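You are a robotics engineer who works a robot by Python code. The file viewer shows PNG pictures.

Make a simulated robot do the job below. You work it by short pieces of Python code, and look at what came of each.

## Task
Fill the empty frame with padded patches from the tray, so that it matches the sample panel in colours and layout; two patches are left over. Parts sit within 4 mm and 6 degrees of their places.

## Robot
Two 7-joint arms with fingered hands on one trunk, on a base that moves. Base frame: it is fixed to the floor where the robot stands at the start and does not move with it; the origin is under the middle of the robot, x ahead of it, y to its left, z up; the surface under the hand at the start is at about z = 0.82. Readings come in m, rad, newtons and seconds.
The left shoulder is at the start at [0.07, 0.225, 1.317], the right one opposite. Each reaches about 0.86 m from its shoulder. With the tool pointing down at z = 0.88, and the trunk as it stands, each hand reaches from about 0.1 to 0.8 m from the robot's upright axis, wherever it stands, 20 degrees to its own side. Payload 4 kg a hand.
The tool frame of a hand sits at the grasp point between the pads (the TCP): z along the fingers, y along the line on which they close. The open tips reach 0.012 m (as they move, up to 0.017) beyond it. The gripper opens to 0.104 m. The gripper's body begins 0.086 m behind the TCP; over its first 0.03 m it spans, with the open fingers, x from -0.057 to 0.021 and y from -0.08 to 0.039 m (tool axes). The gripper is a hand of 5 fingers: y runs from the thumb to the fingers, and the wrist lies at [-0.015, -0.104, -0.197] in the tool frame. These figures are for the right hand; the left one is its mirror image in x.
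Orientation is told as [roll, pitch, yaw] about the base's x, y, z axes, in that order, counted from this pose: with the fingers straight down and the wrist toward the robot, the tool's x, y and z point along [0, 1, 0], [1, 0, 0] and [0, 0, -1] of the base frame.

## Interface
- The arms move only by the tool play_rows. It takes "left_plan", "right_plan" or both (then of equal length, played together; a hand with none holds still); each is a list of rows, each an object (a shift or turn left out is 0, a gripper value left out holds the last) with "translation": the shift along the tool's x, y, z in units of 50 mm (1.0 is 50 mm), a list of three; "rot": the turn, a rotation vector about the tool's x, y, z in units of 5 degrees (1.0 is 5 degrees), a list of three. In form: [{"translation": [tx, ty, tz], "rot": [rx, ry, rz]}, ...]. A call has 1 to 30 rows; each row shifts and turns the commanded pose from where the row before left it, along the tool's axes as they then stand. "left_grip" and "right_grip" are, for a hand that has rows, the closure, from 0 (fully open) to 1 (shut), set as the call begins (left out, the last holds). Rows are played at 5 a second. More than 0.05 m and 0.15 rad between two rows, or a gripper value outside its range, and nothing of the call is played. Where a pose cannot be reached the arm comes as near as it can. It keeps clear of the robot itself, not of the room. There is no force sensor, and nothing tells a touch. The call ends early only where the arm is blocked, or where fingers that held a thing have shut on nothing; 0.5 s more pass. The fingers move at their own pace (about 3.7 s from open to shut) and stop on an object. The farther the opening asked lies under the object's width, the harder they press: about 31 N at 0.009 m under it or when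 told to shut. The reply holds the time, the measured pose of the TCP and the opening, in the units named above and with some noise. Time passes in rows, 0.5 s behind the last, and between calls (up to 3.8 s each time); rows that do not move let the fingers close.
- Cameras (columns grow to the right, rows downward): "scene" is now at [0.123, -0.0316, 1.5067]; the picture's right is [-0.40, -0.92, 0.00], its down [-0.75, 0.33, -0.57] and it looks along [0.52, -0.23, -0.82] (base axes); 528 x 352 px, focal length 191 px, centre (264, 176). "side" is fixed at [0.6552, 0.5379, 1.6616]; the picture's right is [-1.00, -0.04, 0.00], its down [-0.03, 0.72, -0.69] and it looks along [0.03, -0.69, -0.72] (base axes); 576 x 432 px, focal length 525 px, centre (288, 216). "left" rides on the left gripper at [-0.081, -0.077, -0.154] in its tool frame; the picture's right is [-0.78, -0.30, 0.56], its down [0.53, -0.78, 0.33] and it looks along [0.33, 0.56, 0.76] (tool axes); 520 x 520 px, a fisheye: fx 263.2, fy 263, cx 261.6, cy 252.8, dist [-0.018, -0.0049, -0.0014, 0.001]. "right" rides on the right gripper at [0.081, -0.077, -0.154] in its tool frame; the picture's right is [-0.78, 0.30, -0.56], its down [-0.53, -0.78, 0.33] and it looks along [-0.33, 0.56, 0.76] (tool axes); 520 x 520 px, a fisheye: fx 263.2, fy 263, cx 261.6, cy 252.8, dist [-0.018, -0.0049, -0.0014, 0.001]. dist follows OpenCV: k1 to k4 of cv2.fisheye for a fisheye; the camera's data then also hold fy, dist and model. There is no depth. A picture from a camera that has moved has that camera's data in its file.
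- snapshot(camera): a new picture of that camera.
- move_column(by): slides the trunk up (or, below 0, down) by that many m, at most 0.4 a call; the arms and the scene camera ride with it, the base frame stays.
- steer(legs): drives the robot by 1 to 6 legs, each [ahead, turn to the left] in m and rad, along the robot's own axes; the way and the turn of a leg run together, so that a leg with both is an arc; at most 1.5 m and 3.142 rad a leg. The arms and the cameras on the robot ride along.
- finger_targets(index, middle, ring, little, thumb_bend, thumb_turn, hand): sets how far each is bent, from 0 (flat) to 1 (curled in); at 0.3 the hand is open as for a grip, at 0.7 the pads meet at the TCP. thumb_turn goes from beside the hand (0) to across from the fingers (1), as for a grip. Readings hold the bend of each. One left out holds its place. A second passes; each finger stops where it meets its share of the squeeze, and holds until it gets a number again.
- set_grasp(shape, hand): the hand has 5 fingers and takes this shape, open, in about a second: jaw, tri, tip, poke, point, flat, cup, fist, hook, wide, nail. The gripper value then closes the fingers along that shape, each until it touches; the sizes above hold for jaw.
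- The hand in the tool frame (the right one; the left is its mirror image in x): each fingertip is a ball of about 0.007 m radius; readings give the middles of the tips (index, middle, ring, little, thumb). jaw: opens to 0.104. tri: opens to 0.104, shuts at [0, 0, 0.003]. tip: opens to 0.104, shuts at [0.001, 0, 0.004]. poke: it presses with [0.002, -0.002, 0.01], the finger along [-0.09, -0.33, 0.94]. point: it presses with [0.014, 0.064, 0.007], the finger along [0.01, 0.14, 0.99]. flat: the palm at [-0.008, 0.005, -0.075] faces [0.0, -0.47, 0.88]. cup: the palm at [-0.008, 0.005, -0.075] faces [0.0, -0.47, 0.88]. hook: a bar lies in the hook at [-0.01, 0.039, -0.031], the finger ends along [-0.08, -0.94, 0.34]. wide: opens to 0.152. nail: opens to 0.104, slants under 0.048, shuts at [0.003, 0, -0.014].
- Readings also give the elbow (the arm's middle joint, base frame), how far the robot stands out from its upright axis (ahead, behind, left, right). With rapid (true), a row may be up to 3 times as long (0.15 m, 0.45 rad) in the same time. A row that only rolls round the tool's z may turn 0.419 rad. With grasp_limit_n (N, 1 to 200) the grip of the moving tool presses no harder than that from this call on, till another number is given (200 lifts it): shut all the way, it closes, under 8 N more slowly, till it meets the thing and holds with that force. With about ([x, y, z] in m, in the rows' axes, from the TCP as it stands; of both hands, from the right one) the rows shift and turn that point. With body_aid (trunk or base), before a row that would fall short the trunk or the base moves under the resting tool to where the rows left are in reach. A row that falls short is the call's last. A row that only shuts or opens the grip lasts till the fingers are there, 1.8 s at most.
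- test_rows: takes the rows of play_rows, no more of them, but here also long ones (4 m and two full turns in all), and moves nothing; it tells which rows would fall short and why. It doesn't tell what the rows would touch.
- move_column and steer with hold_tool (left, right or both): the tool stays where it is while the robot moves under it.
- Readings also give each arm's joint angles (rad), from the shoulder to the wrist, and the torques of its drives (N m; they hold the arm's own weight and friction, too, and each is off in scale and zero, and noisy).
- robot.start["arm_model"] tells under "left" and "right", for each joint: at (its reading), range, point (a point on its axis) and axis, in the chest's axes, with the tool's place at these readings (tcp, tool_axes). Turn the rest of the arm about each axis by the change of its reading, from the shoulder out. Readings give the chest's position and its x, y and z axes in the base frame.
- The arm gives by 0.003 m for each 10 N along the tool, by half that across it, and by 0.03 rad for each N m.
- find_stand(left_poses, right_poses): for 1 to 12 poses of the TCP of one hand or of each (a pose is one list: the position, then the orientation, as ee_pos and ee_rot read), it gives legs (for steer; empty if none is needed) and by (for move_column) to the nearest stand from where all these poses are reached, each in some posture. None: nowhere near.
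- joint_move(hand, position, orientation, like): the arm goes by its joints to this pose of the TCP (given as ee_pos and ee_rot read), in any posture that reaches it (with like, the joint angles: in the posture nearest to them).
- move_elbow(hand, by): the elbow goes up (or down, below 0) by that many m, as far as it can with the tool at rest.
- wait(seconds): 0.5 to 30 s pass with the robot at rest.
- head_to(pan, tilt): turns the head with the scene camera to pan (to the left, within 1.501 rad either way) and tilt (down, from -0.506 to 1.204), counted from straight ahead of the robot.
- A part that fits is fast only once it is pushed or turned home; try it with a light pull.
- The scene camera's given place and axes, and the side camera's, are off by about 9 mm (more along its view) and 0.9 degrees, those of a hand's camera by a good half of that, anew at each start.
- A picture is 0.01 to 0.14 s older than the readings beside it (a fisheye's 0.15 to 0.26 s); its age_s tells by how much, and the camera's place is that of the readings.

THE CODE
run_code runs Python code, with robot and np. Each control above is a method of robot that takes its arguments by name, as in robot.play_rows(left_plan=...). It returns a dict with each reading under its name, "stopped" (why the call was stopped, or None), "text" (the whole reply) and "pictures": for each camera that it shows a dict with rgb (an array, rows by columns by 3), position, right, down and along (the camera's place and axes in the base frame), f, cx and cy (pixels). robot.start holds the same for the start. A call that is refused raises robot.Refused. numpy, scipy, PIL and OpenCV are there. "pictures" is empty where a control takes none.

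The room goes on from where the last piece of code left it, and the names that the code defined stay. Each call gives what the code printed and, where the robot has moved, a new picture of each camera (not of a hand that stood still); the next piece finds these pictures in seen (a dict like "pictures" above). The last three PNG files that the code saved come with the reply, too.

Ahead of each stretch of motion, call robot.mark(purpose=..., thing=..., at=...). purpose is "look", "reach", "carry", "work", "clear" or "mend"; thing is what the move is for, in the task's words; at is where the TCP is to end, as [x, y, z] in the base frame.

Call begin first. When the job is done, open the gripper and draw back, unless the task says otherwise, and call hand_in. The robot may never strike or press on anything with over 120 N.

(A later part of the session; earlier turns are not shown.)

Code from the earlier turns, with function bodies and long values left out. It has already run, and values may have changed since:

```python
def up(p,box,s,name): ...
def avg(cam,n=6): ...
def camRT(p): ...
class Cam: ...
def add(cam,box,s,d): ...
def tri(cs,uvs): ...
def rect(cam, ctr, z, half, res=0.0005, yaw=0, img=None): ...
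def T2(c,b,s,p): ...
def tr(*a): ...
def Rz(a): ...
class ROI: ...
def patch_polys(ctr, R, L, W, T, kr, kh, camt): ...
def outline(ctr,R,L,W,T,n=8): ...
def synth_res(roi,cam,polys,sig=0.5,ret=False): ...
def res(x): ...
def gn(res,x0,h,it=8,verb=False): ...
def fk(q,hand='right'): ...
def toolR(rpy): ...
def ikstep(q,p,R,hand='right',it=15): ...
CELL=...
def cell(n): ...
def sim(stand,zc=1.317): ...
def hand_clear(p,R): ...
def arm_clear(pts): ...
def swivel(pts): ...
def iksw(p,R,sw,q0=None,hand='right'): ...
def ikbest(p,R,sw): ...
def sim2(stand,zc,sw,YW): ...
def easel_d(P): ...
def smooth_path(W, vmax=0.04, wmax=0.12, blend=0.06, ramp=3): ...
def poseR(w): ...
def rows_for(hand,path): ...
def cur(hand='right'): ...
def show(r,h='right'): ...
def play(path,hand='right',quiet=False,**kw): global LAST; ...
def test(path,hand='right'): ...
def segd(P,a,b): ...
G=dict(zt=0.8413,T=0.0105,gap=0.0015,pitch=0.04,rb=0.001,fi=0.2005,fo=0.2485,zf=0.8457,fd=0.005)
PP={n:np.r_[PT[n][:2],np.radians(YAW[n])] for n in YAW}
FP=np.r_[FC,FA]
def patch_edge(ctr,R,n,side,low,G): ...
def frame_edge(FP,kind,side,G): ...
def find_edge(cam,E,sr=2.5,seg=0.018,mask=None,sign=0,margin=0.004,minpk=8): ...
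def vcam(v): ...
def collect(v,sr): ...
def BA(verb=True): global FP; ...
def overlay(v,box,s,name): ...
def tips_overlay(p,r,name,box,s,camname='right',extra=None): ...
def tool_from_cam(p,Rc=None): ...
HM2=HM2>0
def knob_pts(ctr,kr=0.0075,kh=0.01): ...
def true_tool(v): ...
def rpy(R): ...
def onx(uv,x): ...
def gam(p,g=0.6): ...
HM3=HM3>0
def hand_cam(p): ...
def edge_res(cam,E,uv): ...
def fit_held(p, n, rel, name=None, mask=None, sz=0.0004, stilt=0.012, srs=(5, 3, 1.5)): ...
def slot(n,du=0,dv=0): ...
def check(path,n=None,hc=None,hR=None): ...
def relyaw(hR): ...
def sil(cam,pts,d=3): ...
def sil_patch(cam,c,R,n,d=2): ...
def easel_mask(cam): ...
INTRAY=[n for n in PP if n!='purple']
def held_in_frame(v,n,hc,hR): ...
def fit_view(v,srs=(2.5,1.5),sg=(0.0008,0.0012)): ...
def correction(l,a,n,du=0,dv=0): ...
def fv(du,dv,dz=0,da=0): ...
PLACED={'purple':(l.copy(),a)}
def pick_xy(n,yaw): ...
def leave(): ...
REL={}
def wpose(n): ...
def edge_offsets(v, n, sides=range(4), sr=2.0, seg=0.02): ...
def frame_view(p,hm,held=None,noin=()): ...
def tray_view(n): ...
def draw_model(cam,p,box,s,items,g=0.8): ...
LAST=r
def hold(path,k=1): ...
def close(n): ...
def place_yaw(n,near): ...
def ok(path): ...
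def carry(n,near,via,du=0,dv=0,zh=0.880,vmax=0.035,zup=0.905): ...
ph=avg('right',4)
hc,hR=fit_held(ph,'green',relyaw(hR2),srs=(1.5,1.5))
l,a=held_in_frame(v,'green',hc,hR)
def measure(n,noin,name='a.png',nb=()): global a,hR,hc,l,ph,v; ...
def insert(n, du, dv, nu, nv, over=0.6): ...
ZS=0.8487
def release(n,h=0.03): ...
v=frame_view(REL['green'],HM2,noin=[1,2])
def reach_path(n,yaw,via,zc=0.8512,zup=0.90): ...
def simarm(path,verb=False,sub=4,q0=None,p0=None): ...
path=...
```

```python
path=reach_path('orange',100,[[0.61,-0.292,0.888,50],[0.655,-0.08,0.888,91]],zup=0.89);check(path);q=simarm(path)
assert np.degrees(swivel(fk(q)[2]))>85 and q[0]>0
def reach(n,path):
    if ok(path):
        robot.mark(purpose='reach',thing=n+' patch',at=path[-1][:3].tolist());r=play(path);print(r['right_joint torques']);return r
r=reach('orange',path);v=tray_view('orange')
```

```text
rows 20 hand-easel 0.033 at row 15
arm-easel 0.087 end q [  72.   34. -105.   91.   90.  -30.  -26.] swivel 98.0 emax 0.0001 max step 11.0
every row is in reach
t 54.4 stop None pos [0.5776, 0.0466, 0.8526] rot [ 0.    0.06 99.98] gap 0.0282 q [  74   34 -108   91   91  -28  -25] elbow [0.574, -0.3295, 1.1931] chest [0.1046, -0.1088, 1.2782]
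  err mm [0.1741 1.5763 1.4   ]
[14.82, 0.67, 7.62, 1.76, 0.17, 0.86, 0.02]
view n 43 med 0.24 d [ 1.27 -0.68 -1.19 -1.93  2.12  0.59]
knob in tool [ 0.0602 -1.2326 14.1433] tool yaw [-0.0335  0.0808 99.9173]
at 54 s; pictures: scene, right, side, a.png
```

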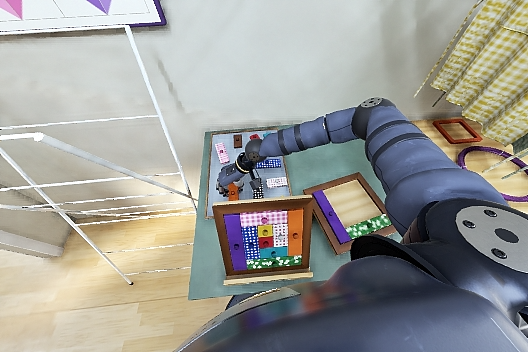

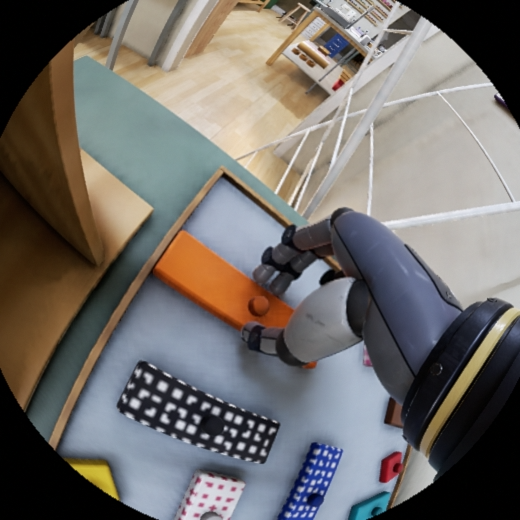

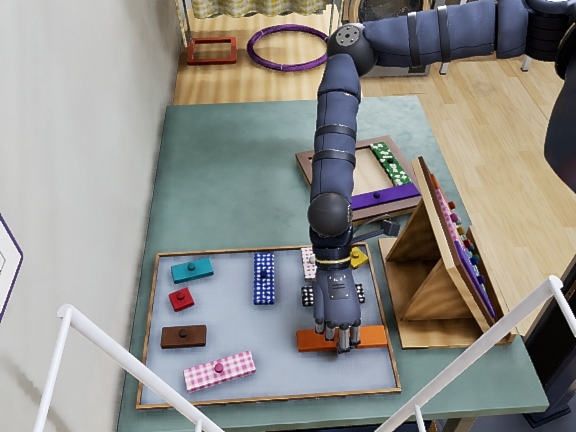

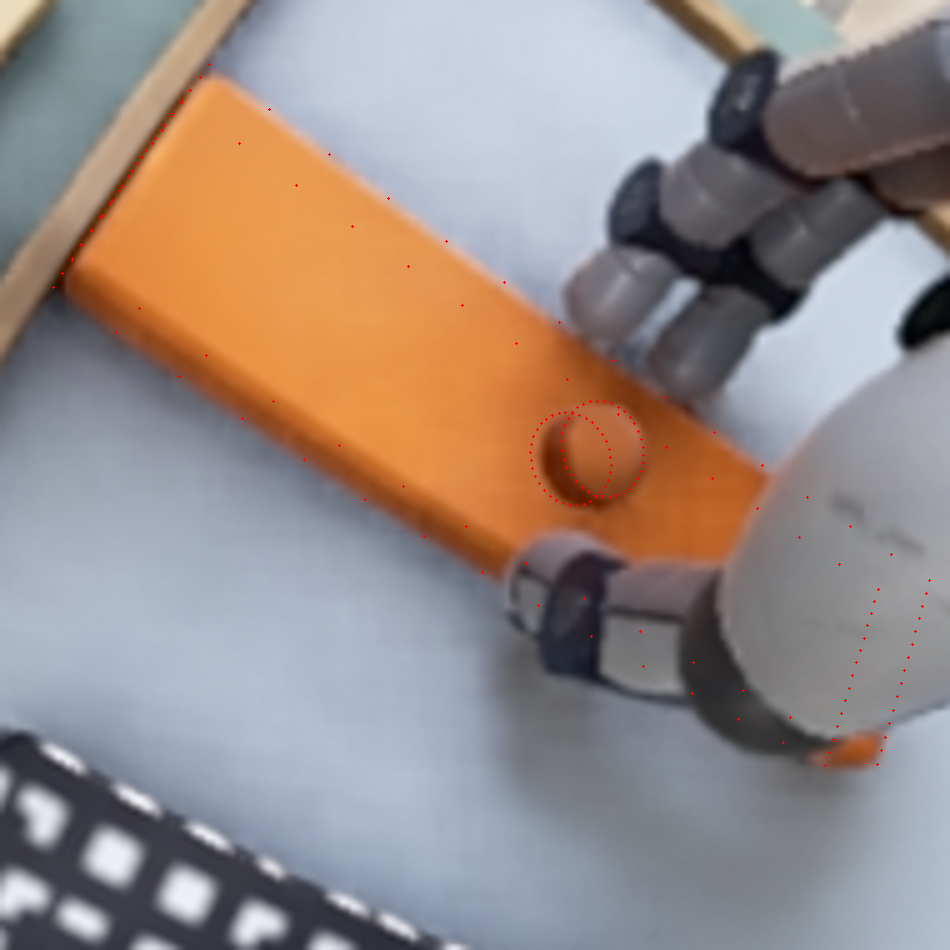

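```python
def close(n,dz=0):
    global hc,hR
    r=play([cur()+[0,0,dz,0]]*6,right_grip=1.0,grasp_limit_n=10);print(r['right_fingertips'],r['right_joint torques'])
    p=avg('right',4);hc,hR=fit_held(p,n,PP[n][2]-r['right_ee_rot'][2],'a.png',srs=(3,2,1.5));INTRAY.remove(n);return r
r=close('orange',-0.0003)
def carry_path(n,near,via,du=0,dv=0,zh=0.878,vmax=0.035,zup=0.90):
    yw=place_yaw(n,near);g=np.r_[slot(n,du/1e3,dv/1e3),0]-toolR([0,0,yw])@hc;c=cur()
    up_=[c+[0,0,0.004,0],c+[0,0,0.013,0]];c=up_[-1]
    path=smooth_path([c,[c[0],c[1],0.905,c[3]]]+[[a,b,c_,np.radians(d)] for a,b,c_,d in via]+[[g[0],g[1],zup,yw],[g[0],g[1],zh+0.001,yw]],vmax=vmax,blend=0.06)
    path=hold(np.r_[up_,path,[[g[0],g[1],zh,yw]]]);check(path,n,hc,hR);return path
path=carry_path('orange',113,[[0.63,-0.08,0.905,103],[0.63,-0.25,0.905,108]],du=-0.3,dv=0.6);simarm(path,True);ok(path)
```

```text
t 57.1 stop None pos [0.5777, 0.0462, 0.8527] rot [ 0.    0.06 99.98] gap 0.0107 q [  74   34 -108   91   91  -28  -25] elbow [0.5741, -0.3301, 1.1917] chest [0.1045, -0.1089, 1.2781]
  err mm [0.2741 1.1763 1.8   ]
[[0.0092, 0.0078, 0.0034], [-0.009, 0.0128, 0.0017], [-0.025, -0.0057, -0.065], [-0.0365, -0.0061, -0.0699], [-0.0006, -0.0101, 0.002]] [14.57, -0.39, 7.63, 1.3, 0.26, 0.81, -0.04]
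held orange at mm [ 0.4986  1.5771 12.8331] tilt,yaw deg [-0.4235 -0.7011  1.4839] pts [(1, 7), (2, 4), (3, 10)] med 0.13 max 0.39
rows 23 hand-easel 0.031 at row 3 patch-easel 0.029
[0.577 0.045 0.855 1.745] [  74.   34. -108.   91.   91.  -29.  -25.] 101.0 [ 0.576 -0.33   1.193] 0.092
[0.577 0.045 0.864 1.745] [  75.   34. -108.   92.   91.  -29.  -24.] 101.0 [ 0.577 -0.332  1.199] 0.095
[0.577 0.045 0.872 1.745] [  76.   35. -108.   93.   91.  -30.  -24.] 100.0 [ 0.578 -0.334  1.203] 0.099
[0.578 0.043 0.891 1.746] [  78.   36. -107.   95.   92.  -31.  -23.] 100.0 [ 0.579 -0.339  1.214] 0.106
[0.589 0.018 0.903 1.757] [  79.   40. -106.   97.   96.  -33.  -28.] 100.0 [ 0.575 -0.365  1.221] 0.115
[ 0.602 -0.014  0.905  1.77 ] [  78.   45. -105.   98.  100.  -35.  -36.] 100.0 [ 0.567 -0.392  1.221] 0.119
[ 0.615 -0.046  0.905  1.784] [  77.   50. -103.   97.  105.  -38.  -44.] 100.0 [ 0.558 -0.416  1.221] 0.127
[ 0.624 -0.08   0.905  1.799] [  76.   54. -102.   97.  109.  -40.  -52.] 100.0 [ 0.546 -0.44   1.222] 0.135
[ 0.629 -0.114  0.905  1.815] [  74.   59. -101.   98.  112.  -42.  -59.] 101.0 [ 0.533 -0.463  1.224] 0.144
[ 0.63  -0.148  0.905  1.833] [  73.   63. -100.   98.  115.  -44.  -65.] 102.0 [ 0.519 -0.485  1.228] 0.155
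[ 0.63  -0.183  0.905  1.85 ] [ 72.  68. -99.  98. 118. -47. -71.] 103.0 [ 0.503 -0.505  1.232] 0.167
[ 0.629 -0.217  0.905  1.868] [ 71.  72. -98.  98. 120. -49. -77.] 104.0 [ 0.487 -0.522  1.236] 0.182
[ 0.625 -0.252  0.905  1.883] [ 70.  76. -98.  97. 123. -51. -83.] 106.0 [ 0.471 -0.538  1.242] 0.198
[ 0.618 -0.285  0.904  1.896] [ 69.  80. -98.  97. 125. -53. -89.] 108.0 [ 0.453 -0.552  1.248] 0.214
[ 0.608 -0.318  0.903  1.907] [ 68.  84. -98.  97. 127. -55. -94.] 110.0 [ 0.435 -0.565  1.256] 0.229
[ 0.598 -0.351  0.903  1.918] [  67.   88.  -99.   97.  129.  -57. -100.] 113.0 [ 0.418 -0.576  1.263] 0.231
[ 0.587 -0.384  0.902  1.929] [  66.   91. -100.   96.  131.  -59. -106.] 115.0 [ 0.402 -0.585  1.27 ] 0.233
[ 0.577 -0.417  0.9    1.939] [  65.   94. -101.   94.  133.  -61. -111.] 118.0 [ 0.388 -0.591  1.277] 0.233
[ 0.568 -0.444  0.896  1.948] [  65.   96. -102.   91.  135.  -63. -117.] 120.0 [ 0.379 -0.594  1.281] 0.233
[ 0.565 -0.453  0.885  1.951] [  64.   95. -104.   89.  136.  -62. -120.] 123.0 [ 0.382 -0.593  1.279] 0.233
[ 0.565 -0.453  0.879  1.951] [  63.   94. -104.   89.  137.  -62. -121.] 124.0 [ 0.385 -0.592  1.277] 0.233
[ 0.565 -0.453  0.878  1.951] [  63.   94. -104.   89.  137.  -61. -121.] 124.0 [ 0.386 -0.592  1.276] 0.233
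[ 0.565 -0.453  0.878  1.951] [  63.   94. -104.   89.  137.  -61. -121.] 124.0 [ 0.386 -0.592  1.276] 0.233
arm-easel 0.092 end q [  63.   94. -104.   89.  137.  -61. -121.] swivel 124.0 emax 0.0001 max step 8.0
every row is in reach
at 57 s; pictures: scene, right, side, a.png
```

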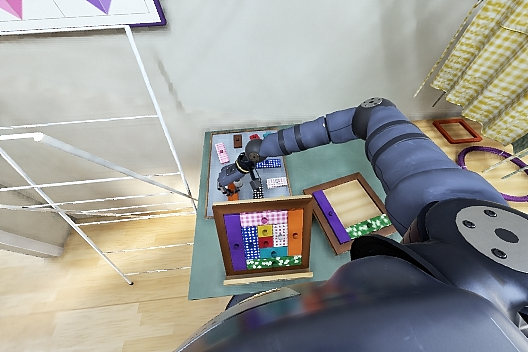

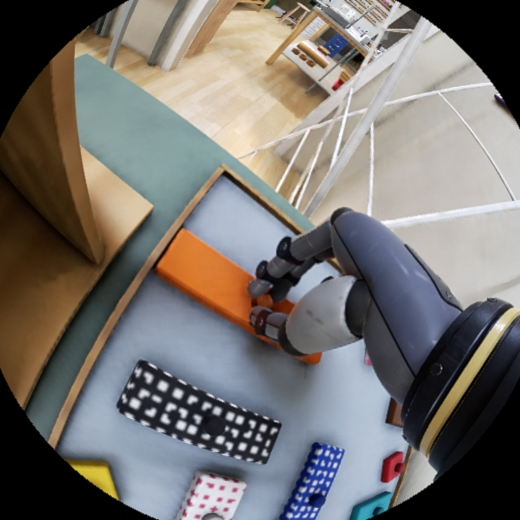

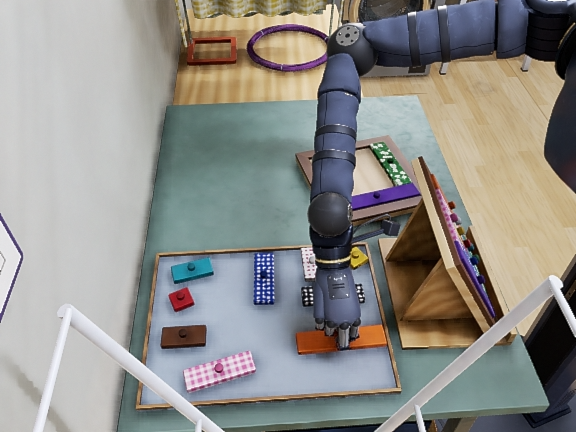

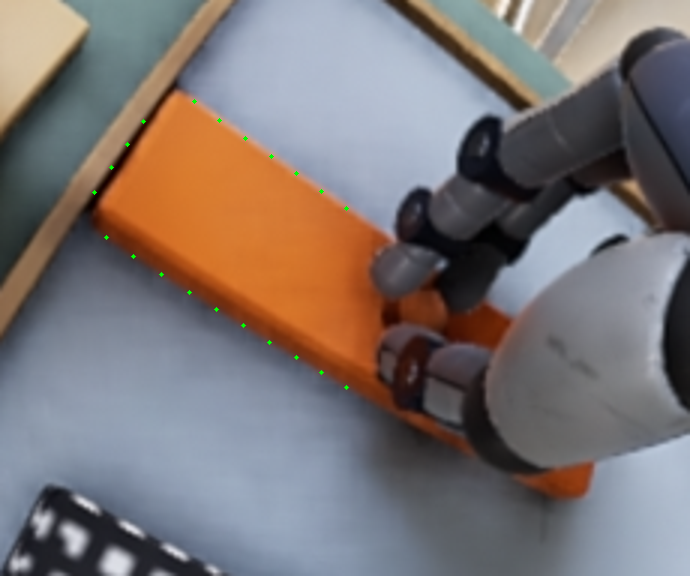

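```python
s=slot('orange');robot.mark(purpose='carry',thing='orange patch',at=[s[0],s[1],0.862])
up(gam(avg('right',4),0.7),(225,245,325,365),7,'b.png')
c=cur();r=play([c+[0,0,z,0] for z in (0.003,0.010,0.020,0.028,0.03)]);print(r['right_fingertips'])
pg=avg('right',4);hc,hR=fit_held(pg,'orange',relyaw(hR),'a.png',srs=(3,2,1.5));up(gam(pg,0.7),(225,245,325,365),7,'c.png')
```

```text
t 58.4 stop None pos [0.5771, 0.0462, 0.8821] rot [ 0.    0.06 99.98] gap 0.0107 q [  77   35 -107   94   91  -31  -23] elbow [0.579, -0.3379, 1.2084] chest [0.1045, -0.109, 1.2782]
  err mm [-0.3259  1.1763  1.2   ]
[[0.0092, 0.0078, 0.0034], [-0.009, 0.0128, 0.0017], [-0.0245, -0.0049, -0.0648], [-0.0374, -0.0069, -0.0704], [-0.0006, -0.0101, 0.002]]
held orange at mm [ 0.867   1.2814 12.7768] tilt,yaw deg [-0.309  -0.6004  0.6588] pts [(1, 7), (2, 4), (3, 10)] med 0.09 max 0.92
at 58 s; pictures: scene, right, side, b.png, a.png, c.png
```

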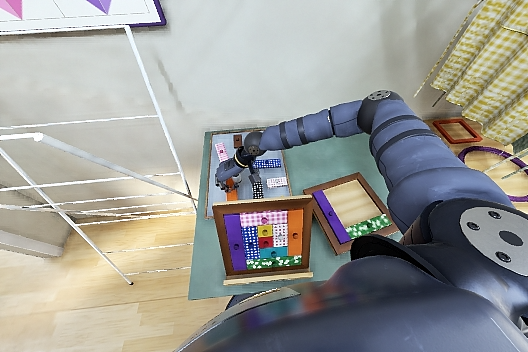

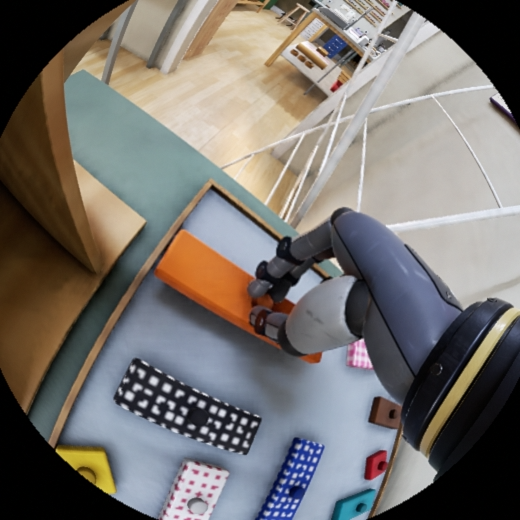

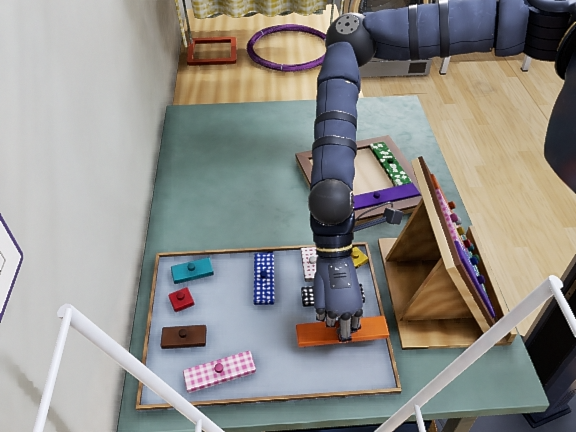

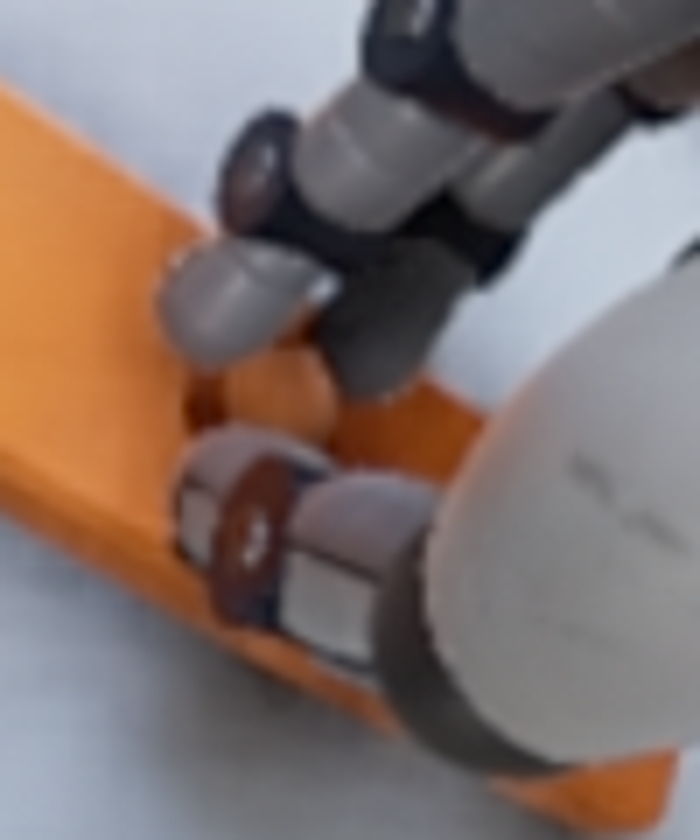

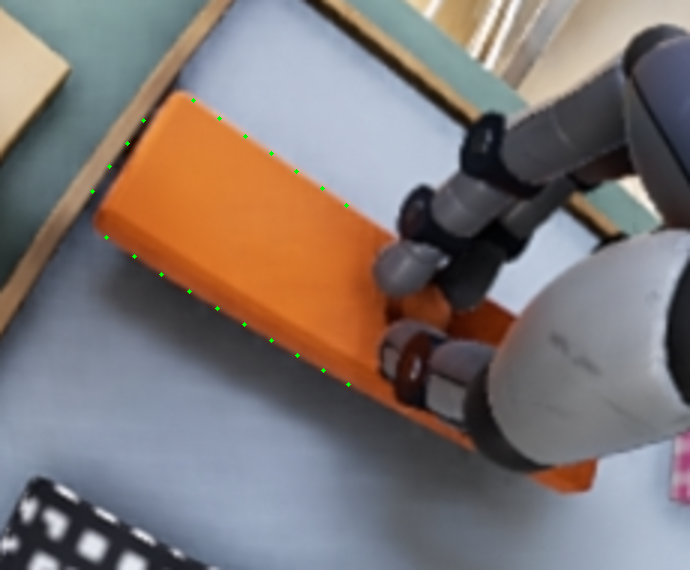

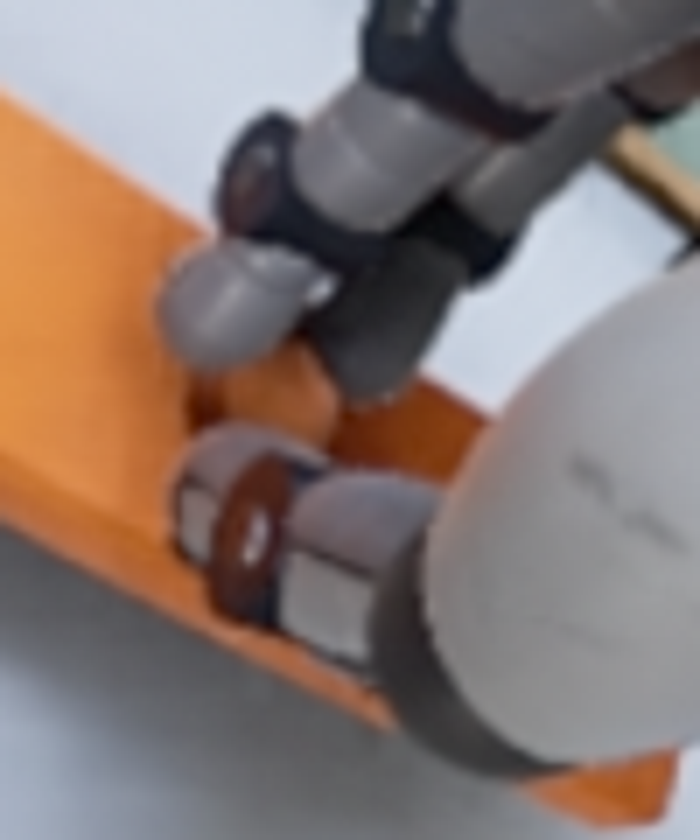

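```python
hc[0]=-0.001
r=carry('orange',113,[[0.605,0.0,0.90,102],[0.635,-0.2,0.905,107]],du=-0.3,dv=0.6,zh=0.878,zup=0.898)
KN=np.array([-0.0005,0.0008,0.0128]);measure('orange',[1,2],nb=['green','purple']);overlay(v,(60,120,400,440),4,'b.png')
```

```text
rows 20 hand-easel 0.034 at row 0 patch-easel 0.037
arm-easel 0.104 end q [  63.   95. -104.   89.  137.  -61. -121.] swivel 124.0 emax 0.0001 max step 7.0
every row is in reach
t 62.6 stop None pos [0.5624, -0.4526, 0.8793] rot [ -0.11   0.06 111.04] gap 0.0098 q [  60   95 -101   89  137  -61 -120] elbow [0.3821, -0.5931, 1.2802] chest [0.1045, -0.1095, 1.2759]
  err mm [-0.9898  0.8617  1.3   ]
[4.09, 6.83, 5.99, -0.23, 0.76, -0.33, -0.05]
held orange at mm [-1.8091  1.2743 12.6436] tilt,yaw deg [ 0.2518  0.1219 -2.7882] pts [(1, 5), (2, 4), (3, 9)] med 0.06 max 0.16
view n 36 med 0.05 d [-1.42  0.33 -1.82 -0.13 -0.57  1.06]
  green side 0 [[-72.0, 59.8], [-87.6, 59.9]]
  green side 1 [[-99.8, 44.7], [-99.4, 26.0], [-99.5, 7.3], [-99.7, -11.3], [-99.8, -30.0], [-99.6, -48.6], [-99.4, -67.3], [-100.1, -86.0]]
  green side 3 [[-60.9, -30.4], [-59.6, -11.7], [-61.2, 6.9], [-61.1, 25.5], [-59.5, 44.2]]
  purple side 1 [[65.6, 98.4], [46.7, 98.8], [27.7, 99.0], [8.8, 99.4], [-10.3, 99.2], [-29.3, 99.2], [-48.3, 99.4], [-67.3, 99.3], [-86.4, 99.4]]
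  purple side 2 [[-99.9, 84.9], [-99.9, 69.4]]
orange in frame u,v mm [ 18.58 -79.24] off slot [-1.38  0.61] top z 0.8664 yaw -3.0 up [ 0.03 -0.19]
at 63 s; pictures: scene, right, side, a.png, b.png
```

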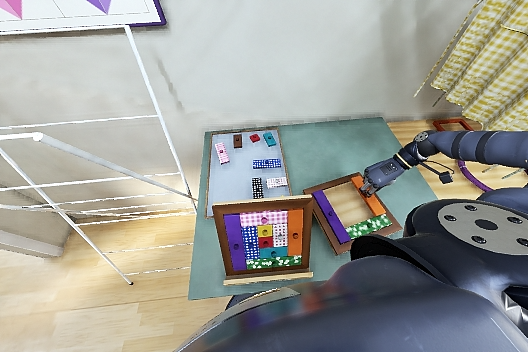

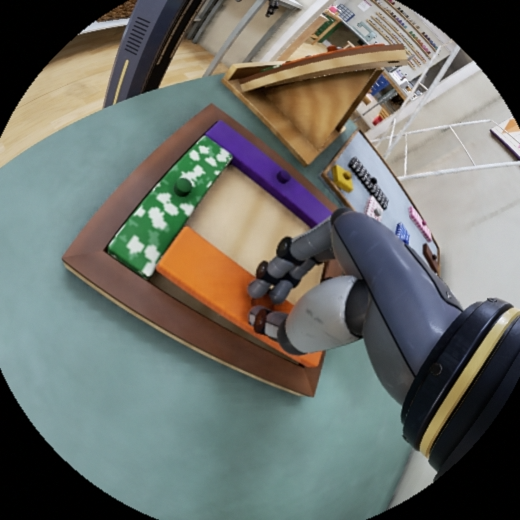

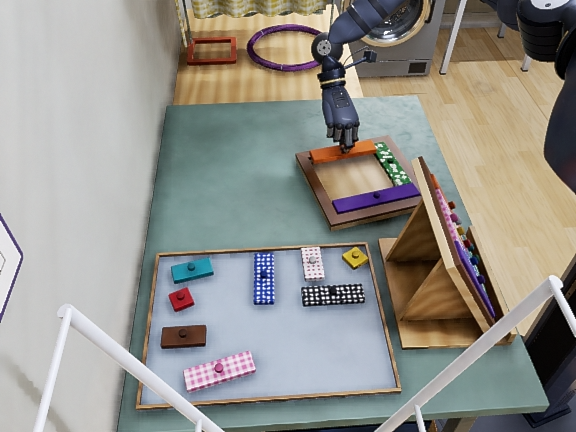

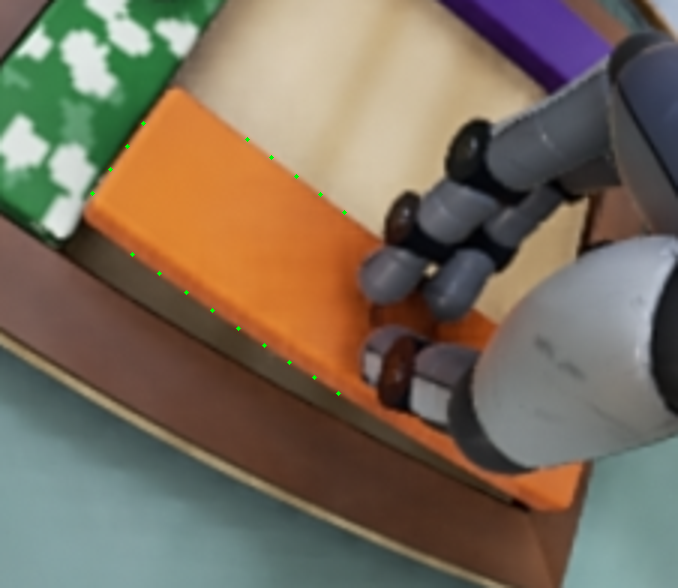

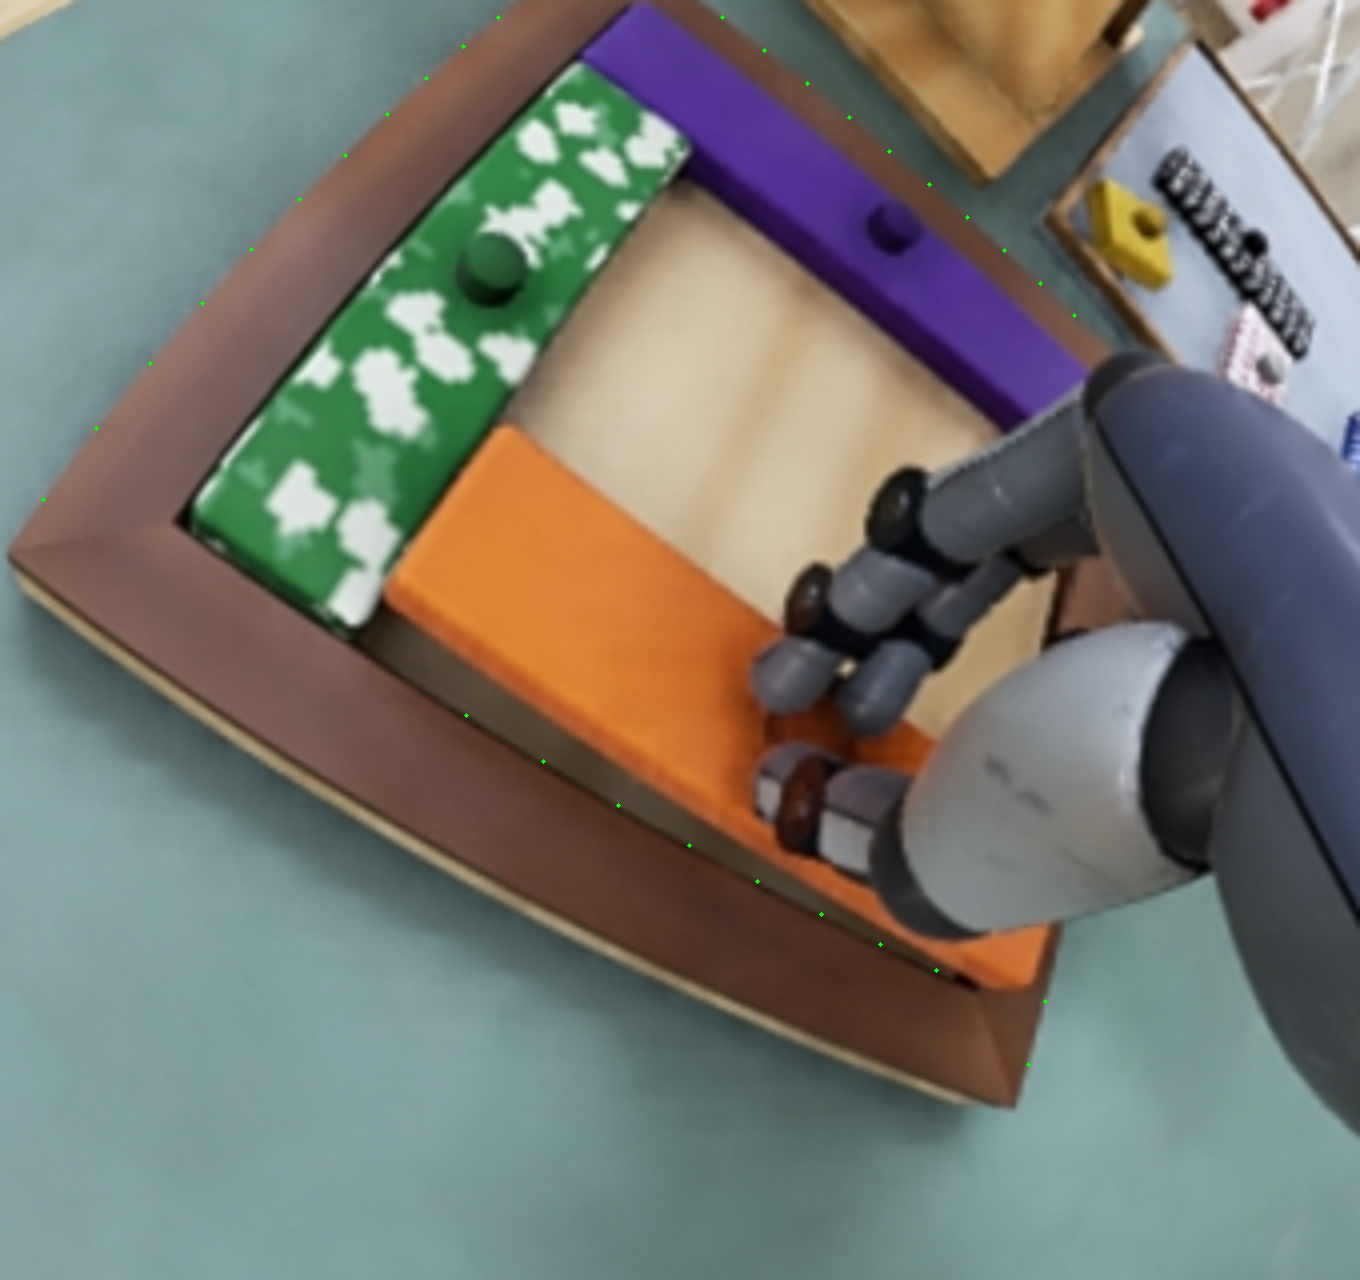

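```python
def correction(l,a,n,du=0,dv=0):
    d=Rz(FP[2])[:2,:2]@(np.array(CELL[n][:2])*G['pitch']+[du,dv]-l[:2]);return np.r_[d,0,-a]
def adjust(n,du,dv,ztop=0.8648):
    d=correction(l,a,n,du/1e3,dv/1e3);c0=cur();dz=min(0,ztop-l[2]);r=play([c0+d*0.7+[0,0,dz/2,0],c0+d+[0,0,dz,0],c0+d+[0,0,dz,0]]);print(r['right_joint torques'],r['right_fingertips']);return r
measure('orange',[1,2]);r=adjust('orange',-0.2,0.7);measure('orange',[1,2])
```

```text
held orange at mm [-1.8094  1.2318 12.6251] tilt,yaw deg [ 0.2815  0.1982 -0.0212] pts [(1, 7), (2, 4), (3, 11)] med 0.05 max 0.16
view n 36 med 0.05 d [-1.41  0.33 -1.82 -0.13 -0.64  1.03]
orange in frame u,v mm [ 18.58 -79.28] off slot [-1.38  0.57] top z 0.8664 yaw -3.02 up [ 0.1  -0.22]
t 63.3 stop None pos [0.5643, -0.453, 0.8771] rot [ -0.11   0.06 114.13] gap 0.0098 q [  60   94 -101   88  136  -63 -122] elbow [0.3894, -0.5909, 1.2743] chest [0.105, -0.1095, 1.2759]
  err mm [-0.1506 -0.0664  0.6837]
[4.22, 7.34, 6.33, -0.35, 0.59, -0.46, -0.02] [[0.0081, 0.0079, 0.0039], [-0.0086, 0.0127, 0.0023], [-0.0249, -0.0053, -0.066], [-0.0374, -0.0069, -0.0704], [-0.0006, -0.0101, 0.002]]
held orange at mm [-2.0096  1.1913 12.6867] tilt,yaw deg [0.171  0.0826 0.7797] pts [(1, 7), (2, 4), (3, 11)] med 0.05 max 1.41
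view n 34 med 0.42 d [-0.92 -0.4   0.05 -0.26 -0.42  2.56]
orange in frame u,v mm [ 19.99 -79.49] off slot [0.03 0.36] top z 0.8642 yaw 0.9 up [ 0.15 -0.17]
at 63 s; pictures: scene, right, side, a.png
```

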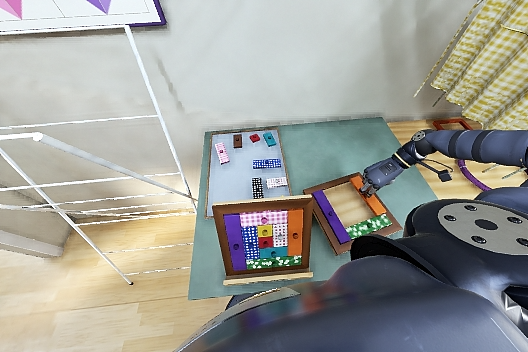

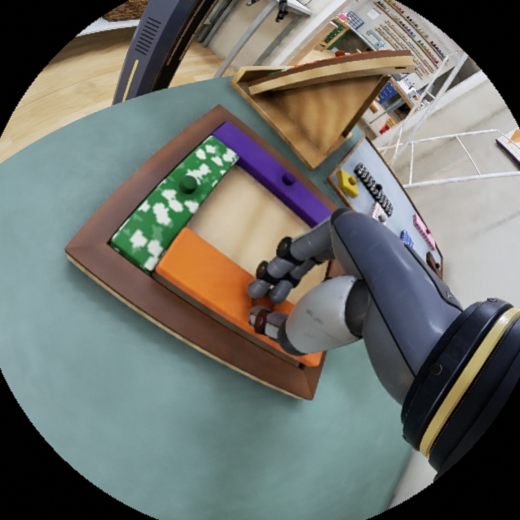

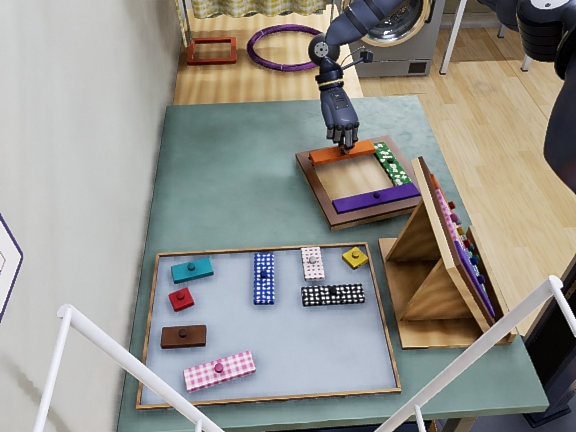

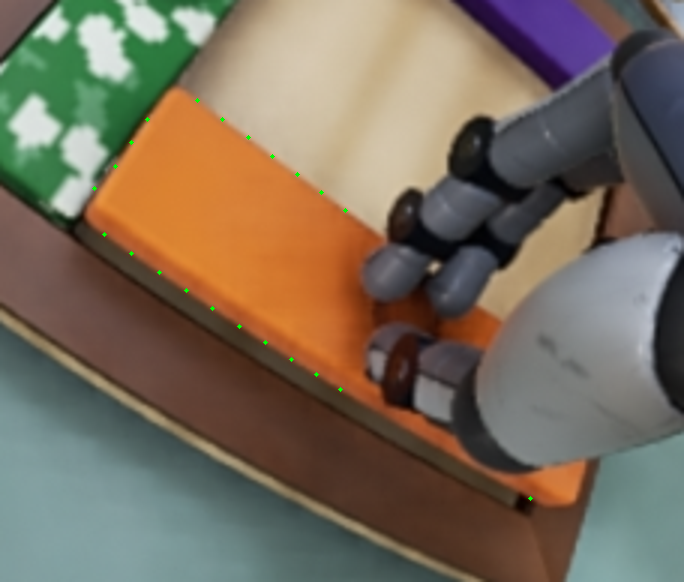

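```python
def resids(v):
    cam=vcam(v)
    for n,s,k,uv in v['obs']: print(n,s,k,edge_res(cam,frame_edge(FP,k,s,G),uv).round(2))
resids(v);measure('orange',[1,2],nb=['green']);resids(v);overlay(v,(60,90,400,410),4,'b.png')
```

```text
F 0 o [0.52 0.31]
F 1 o [ 0.2   0.07  0.21  0.2   0.02 -0.24 -0.1  -0.29 -0.4  -0.4  -0.51]
F 2 o [ 1.31  1.22  1.03  0.91  0.71  0.48  0.21  0.03 -0.14 -0.48 -0.74 -0.98 -1.37]
F 3 i [ 0.73  0.43  0.13 -0.11 -0.39 -0.71 -0.82 -1.22]
held orange at mm [-1.0213  1.2469 12.6914] tilt,yaw deg [0.17   0.0968 0.005 ] pts [(1, 7), (2, 4), (3, 11)] med 0.05 max 1.38
view n 34 med 0.41 d [-0.93 -0.42  0.07 -0.25 -0.44  2.57]
  green side 0 [[-71.9, 58.9], [-87.4, 58.8]]
  green side 1 [[-100.5, 45.0], [-100.0, 26.1], [-99.8, 7.4], [-99.5, -11.3], [-99.5, -30.0], [-99.1, -48.7], [-98.6, -67.4], [-99.0, -86.0]]
orange in frame u,v mm [ 18.98 -79.48] off slot [-0.98  0.37] top z 0.8642 yaw 0.9 up [ 0.17 -0.17]
F 0 o [0.49 0.28]
F 1 o [ 0.23  0.09  0.18  0.21  0.01 -0.24 -0.11 -0.27 -0.41 -0.4  -0.51]
F 2 o [ 1.32  1.21  1.07  0.92  0.72  0.47  0.22  0.03 -0.12 -0.44 -0.73 -0.97 -1.35]
F 3 i [ 0.71  0.41  0.13 -0.11 -0.4  -0.72 -0.84 -1.25]
at 63 s; pictures: a.png, b.png
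```

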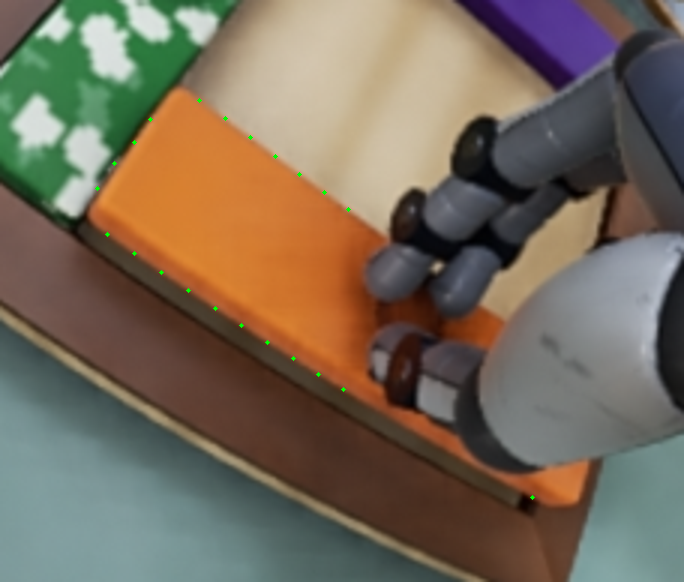

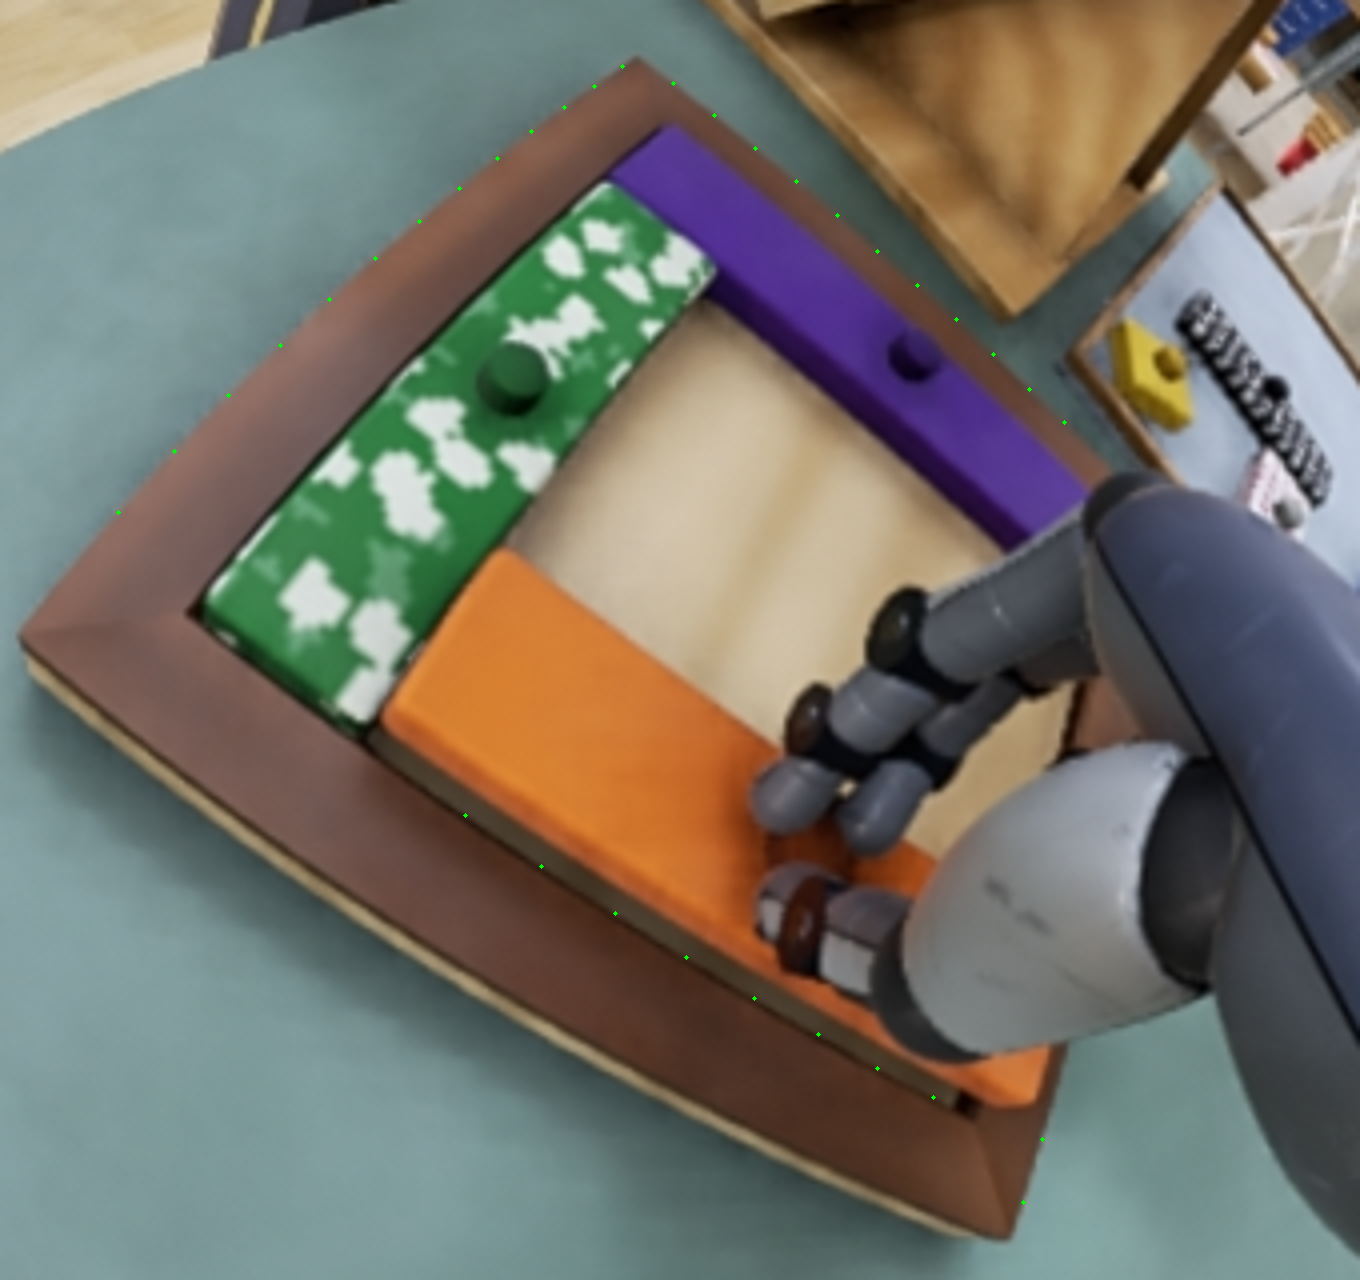

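```python
CH=dict(orange=[1.5,-1,-0.5],teal=[-1.5,0.75,0.75],yellow=[0.4,1.0,-1.4],red=[1.5,-1.2,-0.3])
def chan(p,n):
    if n not in CH: return p
    q=dict(p);q['rgbf']=np.repeat((p['rgbf']@np.array(CH[n],np.float32))[...,None],3,2)/1.7;return q
def measure(n,noin,name='a.png',nb=(),usech=True):
    global hc,hR,l,a,v,ph
    ph=avg('right',6);hc,hR=fit_held(ph,n,relyaw(hR),name,srs=(3,2,1.5))
    if usech and n in CH: hc,hR=fit_held(chan(ph,n),n,relyaw(hR),name,srs=(2,1.5))
    v=frame_view(ph,HM3,(hc,hR,n),noin=noin)
    for m in nb: edge_offsets(v,m)
    l,a=held_in_frame(v,n,hc,hR)
r=robot.wait(seconds=0.5);LAST=r;show(r);measure('orange',[1,2],nb=['green'])
up(gam(ph,0.8),(130,215,210,295),12,'b.png')
```

```text
t 63.8 stop None pos [0.5641, -0.4529, 0.8772] rot [ -0.11   0.06 114.13] gap 0.0098 q [  60   94 -101   88  136  -63 -122] elbow [0.3894, -0.5909, 1.2743] chest [0.1048, -0.1095, 1.2759]
held orange at mm [-2.0996  1.2223 12.7066] tilt,yaw deg [0.1305 0.157  0.0645] pts [(1, 7), (2, 4), (3, 11)] med 0.03 max 0.37
held orange at mm [-1.7093  1.2113 12.762 ] tilt,yaw deg [ 0.0421  0.1323 -0.0263] pts [(1, 7), (2, 4), (3, 11)] med 0.05 max 0.26
view n 35 med 0.04 d [-1.48  0.03 -0.18 -0.61 -0.84  0.15]
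  green side 0 [[-72.0, 59.9], [-87.6, 60.1]]
  green side 1 [[-99.6, 44.7], [-99.4, 26.0], [-99.4, 7.3], [-99.5, -11.4], [-99.7, -30.0], [-99.4, -48.7], [-99.4, -67.4], [-100.0, -86.0]]
orange in frame u,v mm [ 19.32 -79.96] off slot [-0.64 -0.11] top z 0.8639 yaw 1.05 up [0.15 0.04]
at 64 s; pictures: scene, side, a.png, b.png
```

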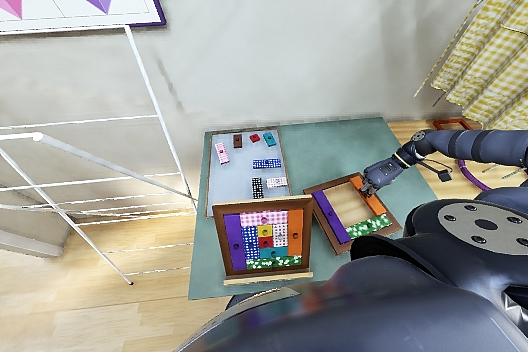

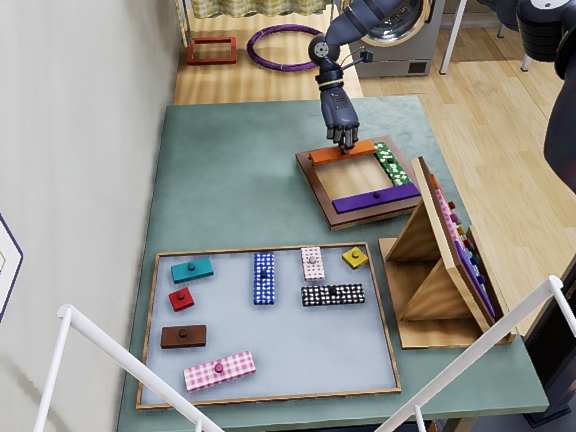

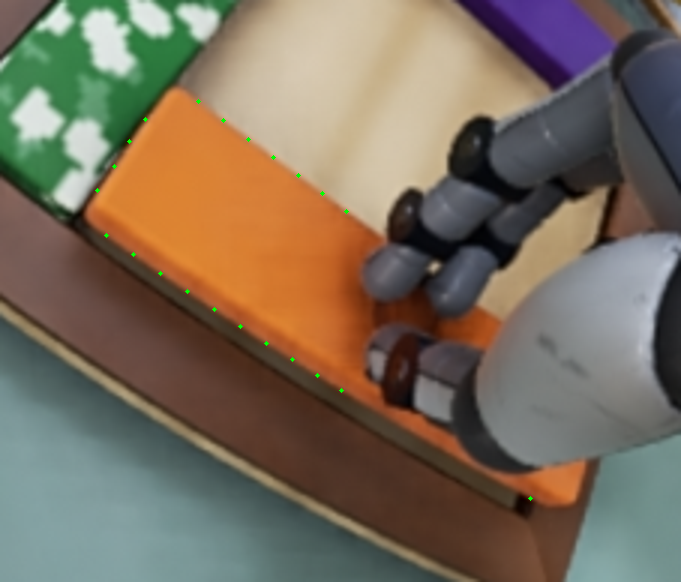

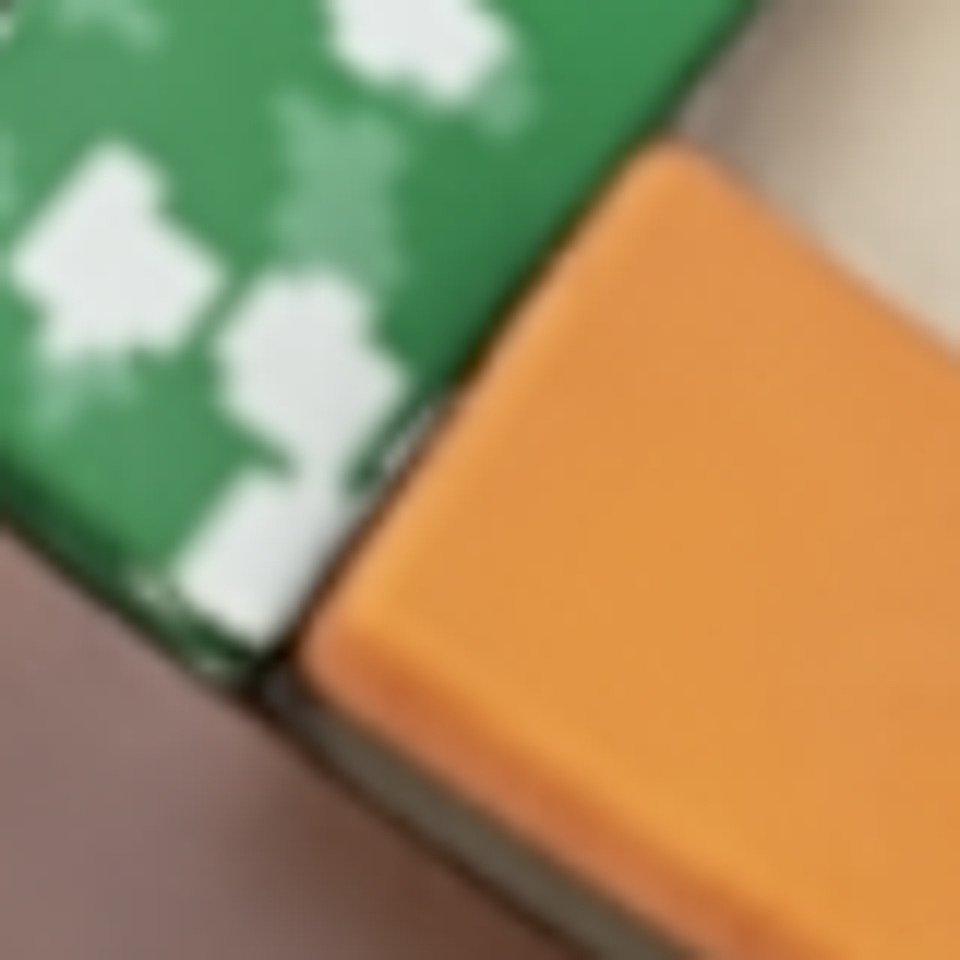

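```python
def insert(n,du,dv,nu,nv,over=0.2):
    d=correction(l,a,n,du/1e3,dv/1e3);d2=correction(l,a,n,nu/1e3,nv/1e3);c0=cur();H=(l[2]-ZS)*1e3
    Z=lambda h:np.array([0,0,(h-H)/1e3,0])
    r=play([c0+d+Z(min(H,16)),c0+d+Z(13),c0+d+Z(8.5),c0+d+Z(4),c0+d2+Z(2.8),c0+d2+Z(1.2),c0+d2+Z(-over),c0+d2+Z(-over)]);print(r['right_joint torques']);return r
r=insert('orange',-0.2,0.9,-0.2,-1.5)
measure('orange',[1,2,3]);up(gam(ph,0.7),(100,190,340,420),5,'b.png')
```

```text
t 65.5 stop None pos [0.5648, -0.4539, 0.864] rot [ -0.11  -0.06 113.04] gap 0.0082 q [  59   92 -102   87  138  -61 -124] elbow [0.3934, -0.5885, 1.2698] chest [0.1039, -0.1074, 1.2764]
  err mm [-0.5374  0.1869  2.9932]
[3.55, 6.49, 4.66, -1.52, -0.08, 0.75, -0.25]
held orange at mm [-1.0782 -0.3157 12.7558] tilt,yaw deg [ 0.0957 -0.1888  0.0097] pts [(1, 7), (2, 4), (3, 11)] med 0.11 max 1.36
held orange at mm [-1.8458  1.8674 13.0915] tilt,yaw deg [-0.525  -0.9107  1.3442] pts [(1, 7), (2, 4), (3, 10)] med 0.15 max 1.54
view n 27 med 0.07 d [-1.41  0.05 -0.82 -0.98 -0.82 -0.43]
orange in frame u,v mm [ 19.76 -79.18] off slot [-0.2   0.67] top z 0.8514 yaw 1.4 up [-0.81  0.53]
at 66 s; pictures: scene, right, side, a.png, b.png
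```

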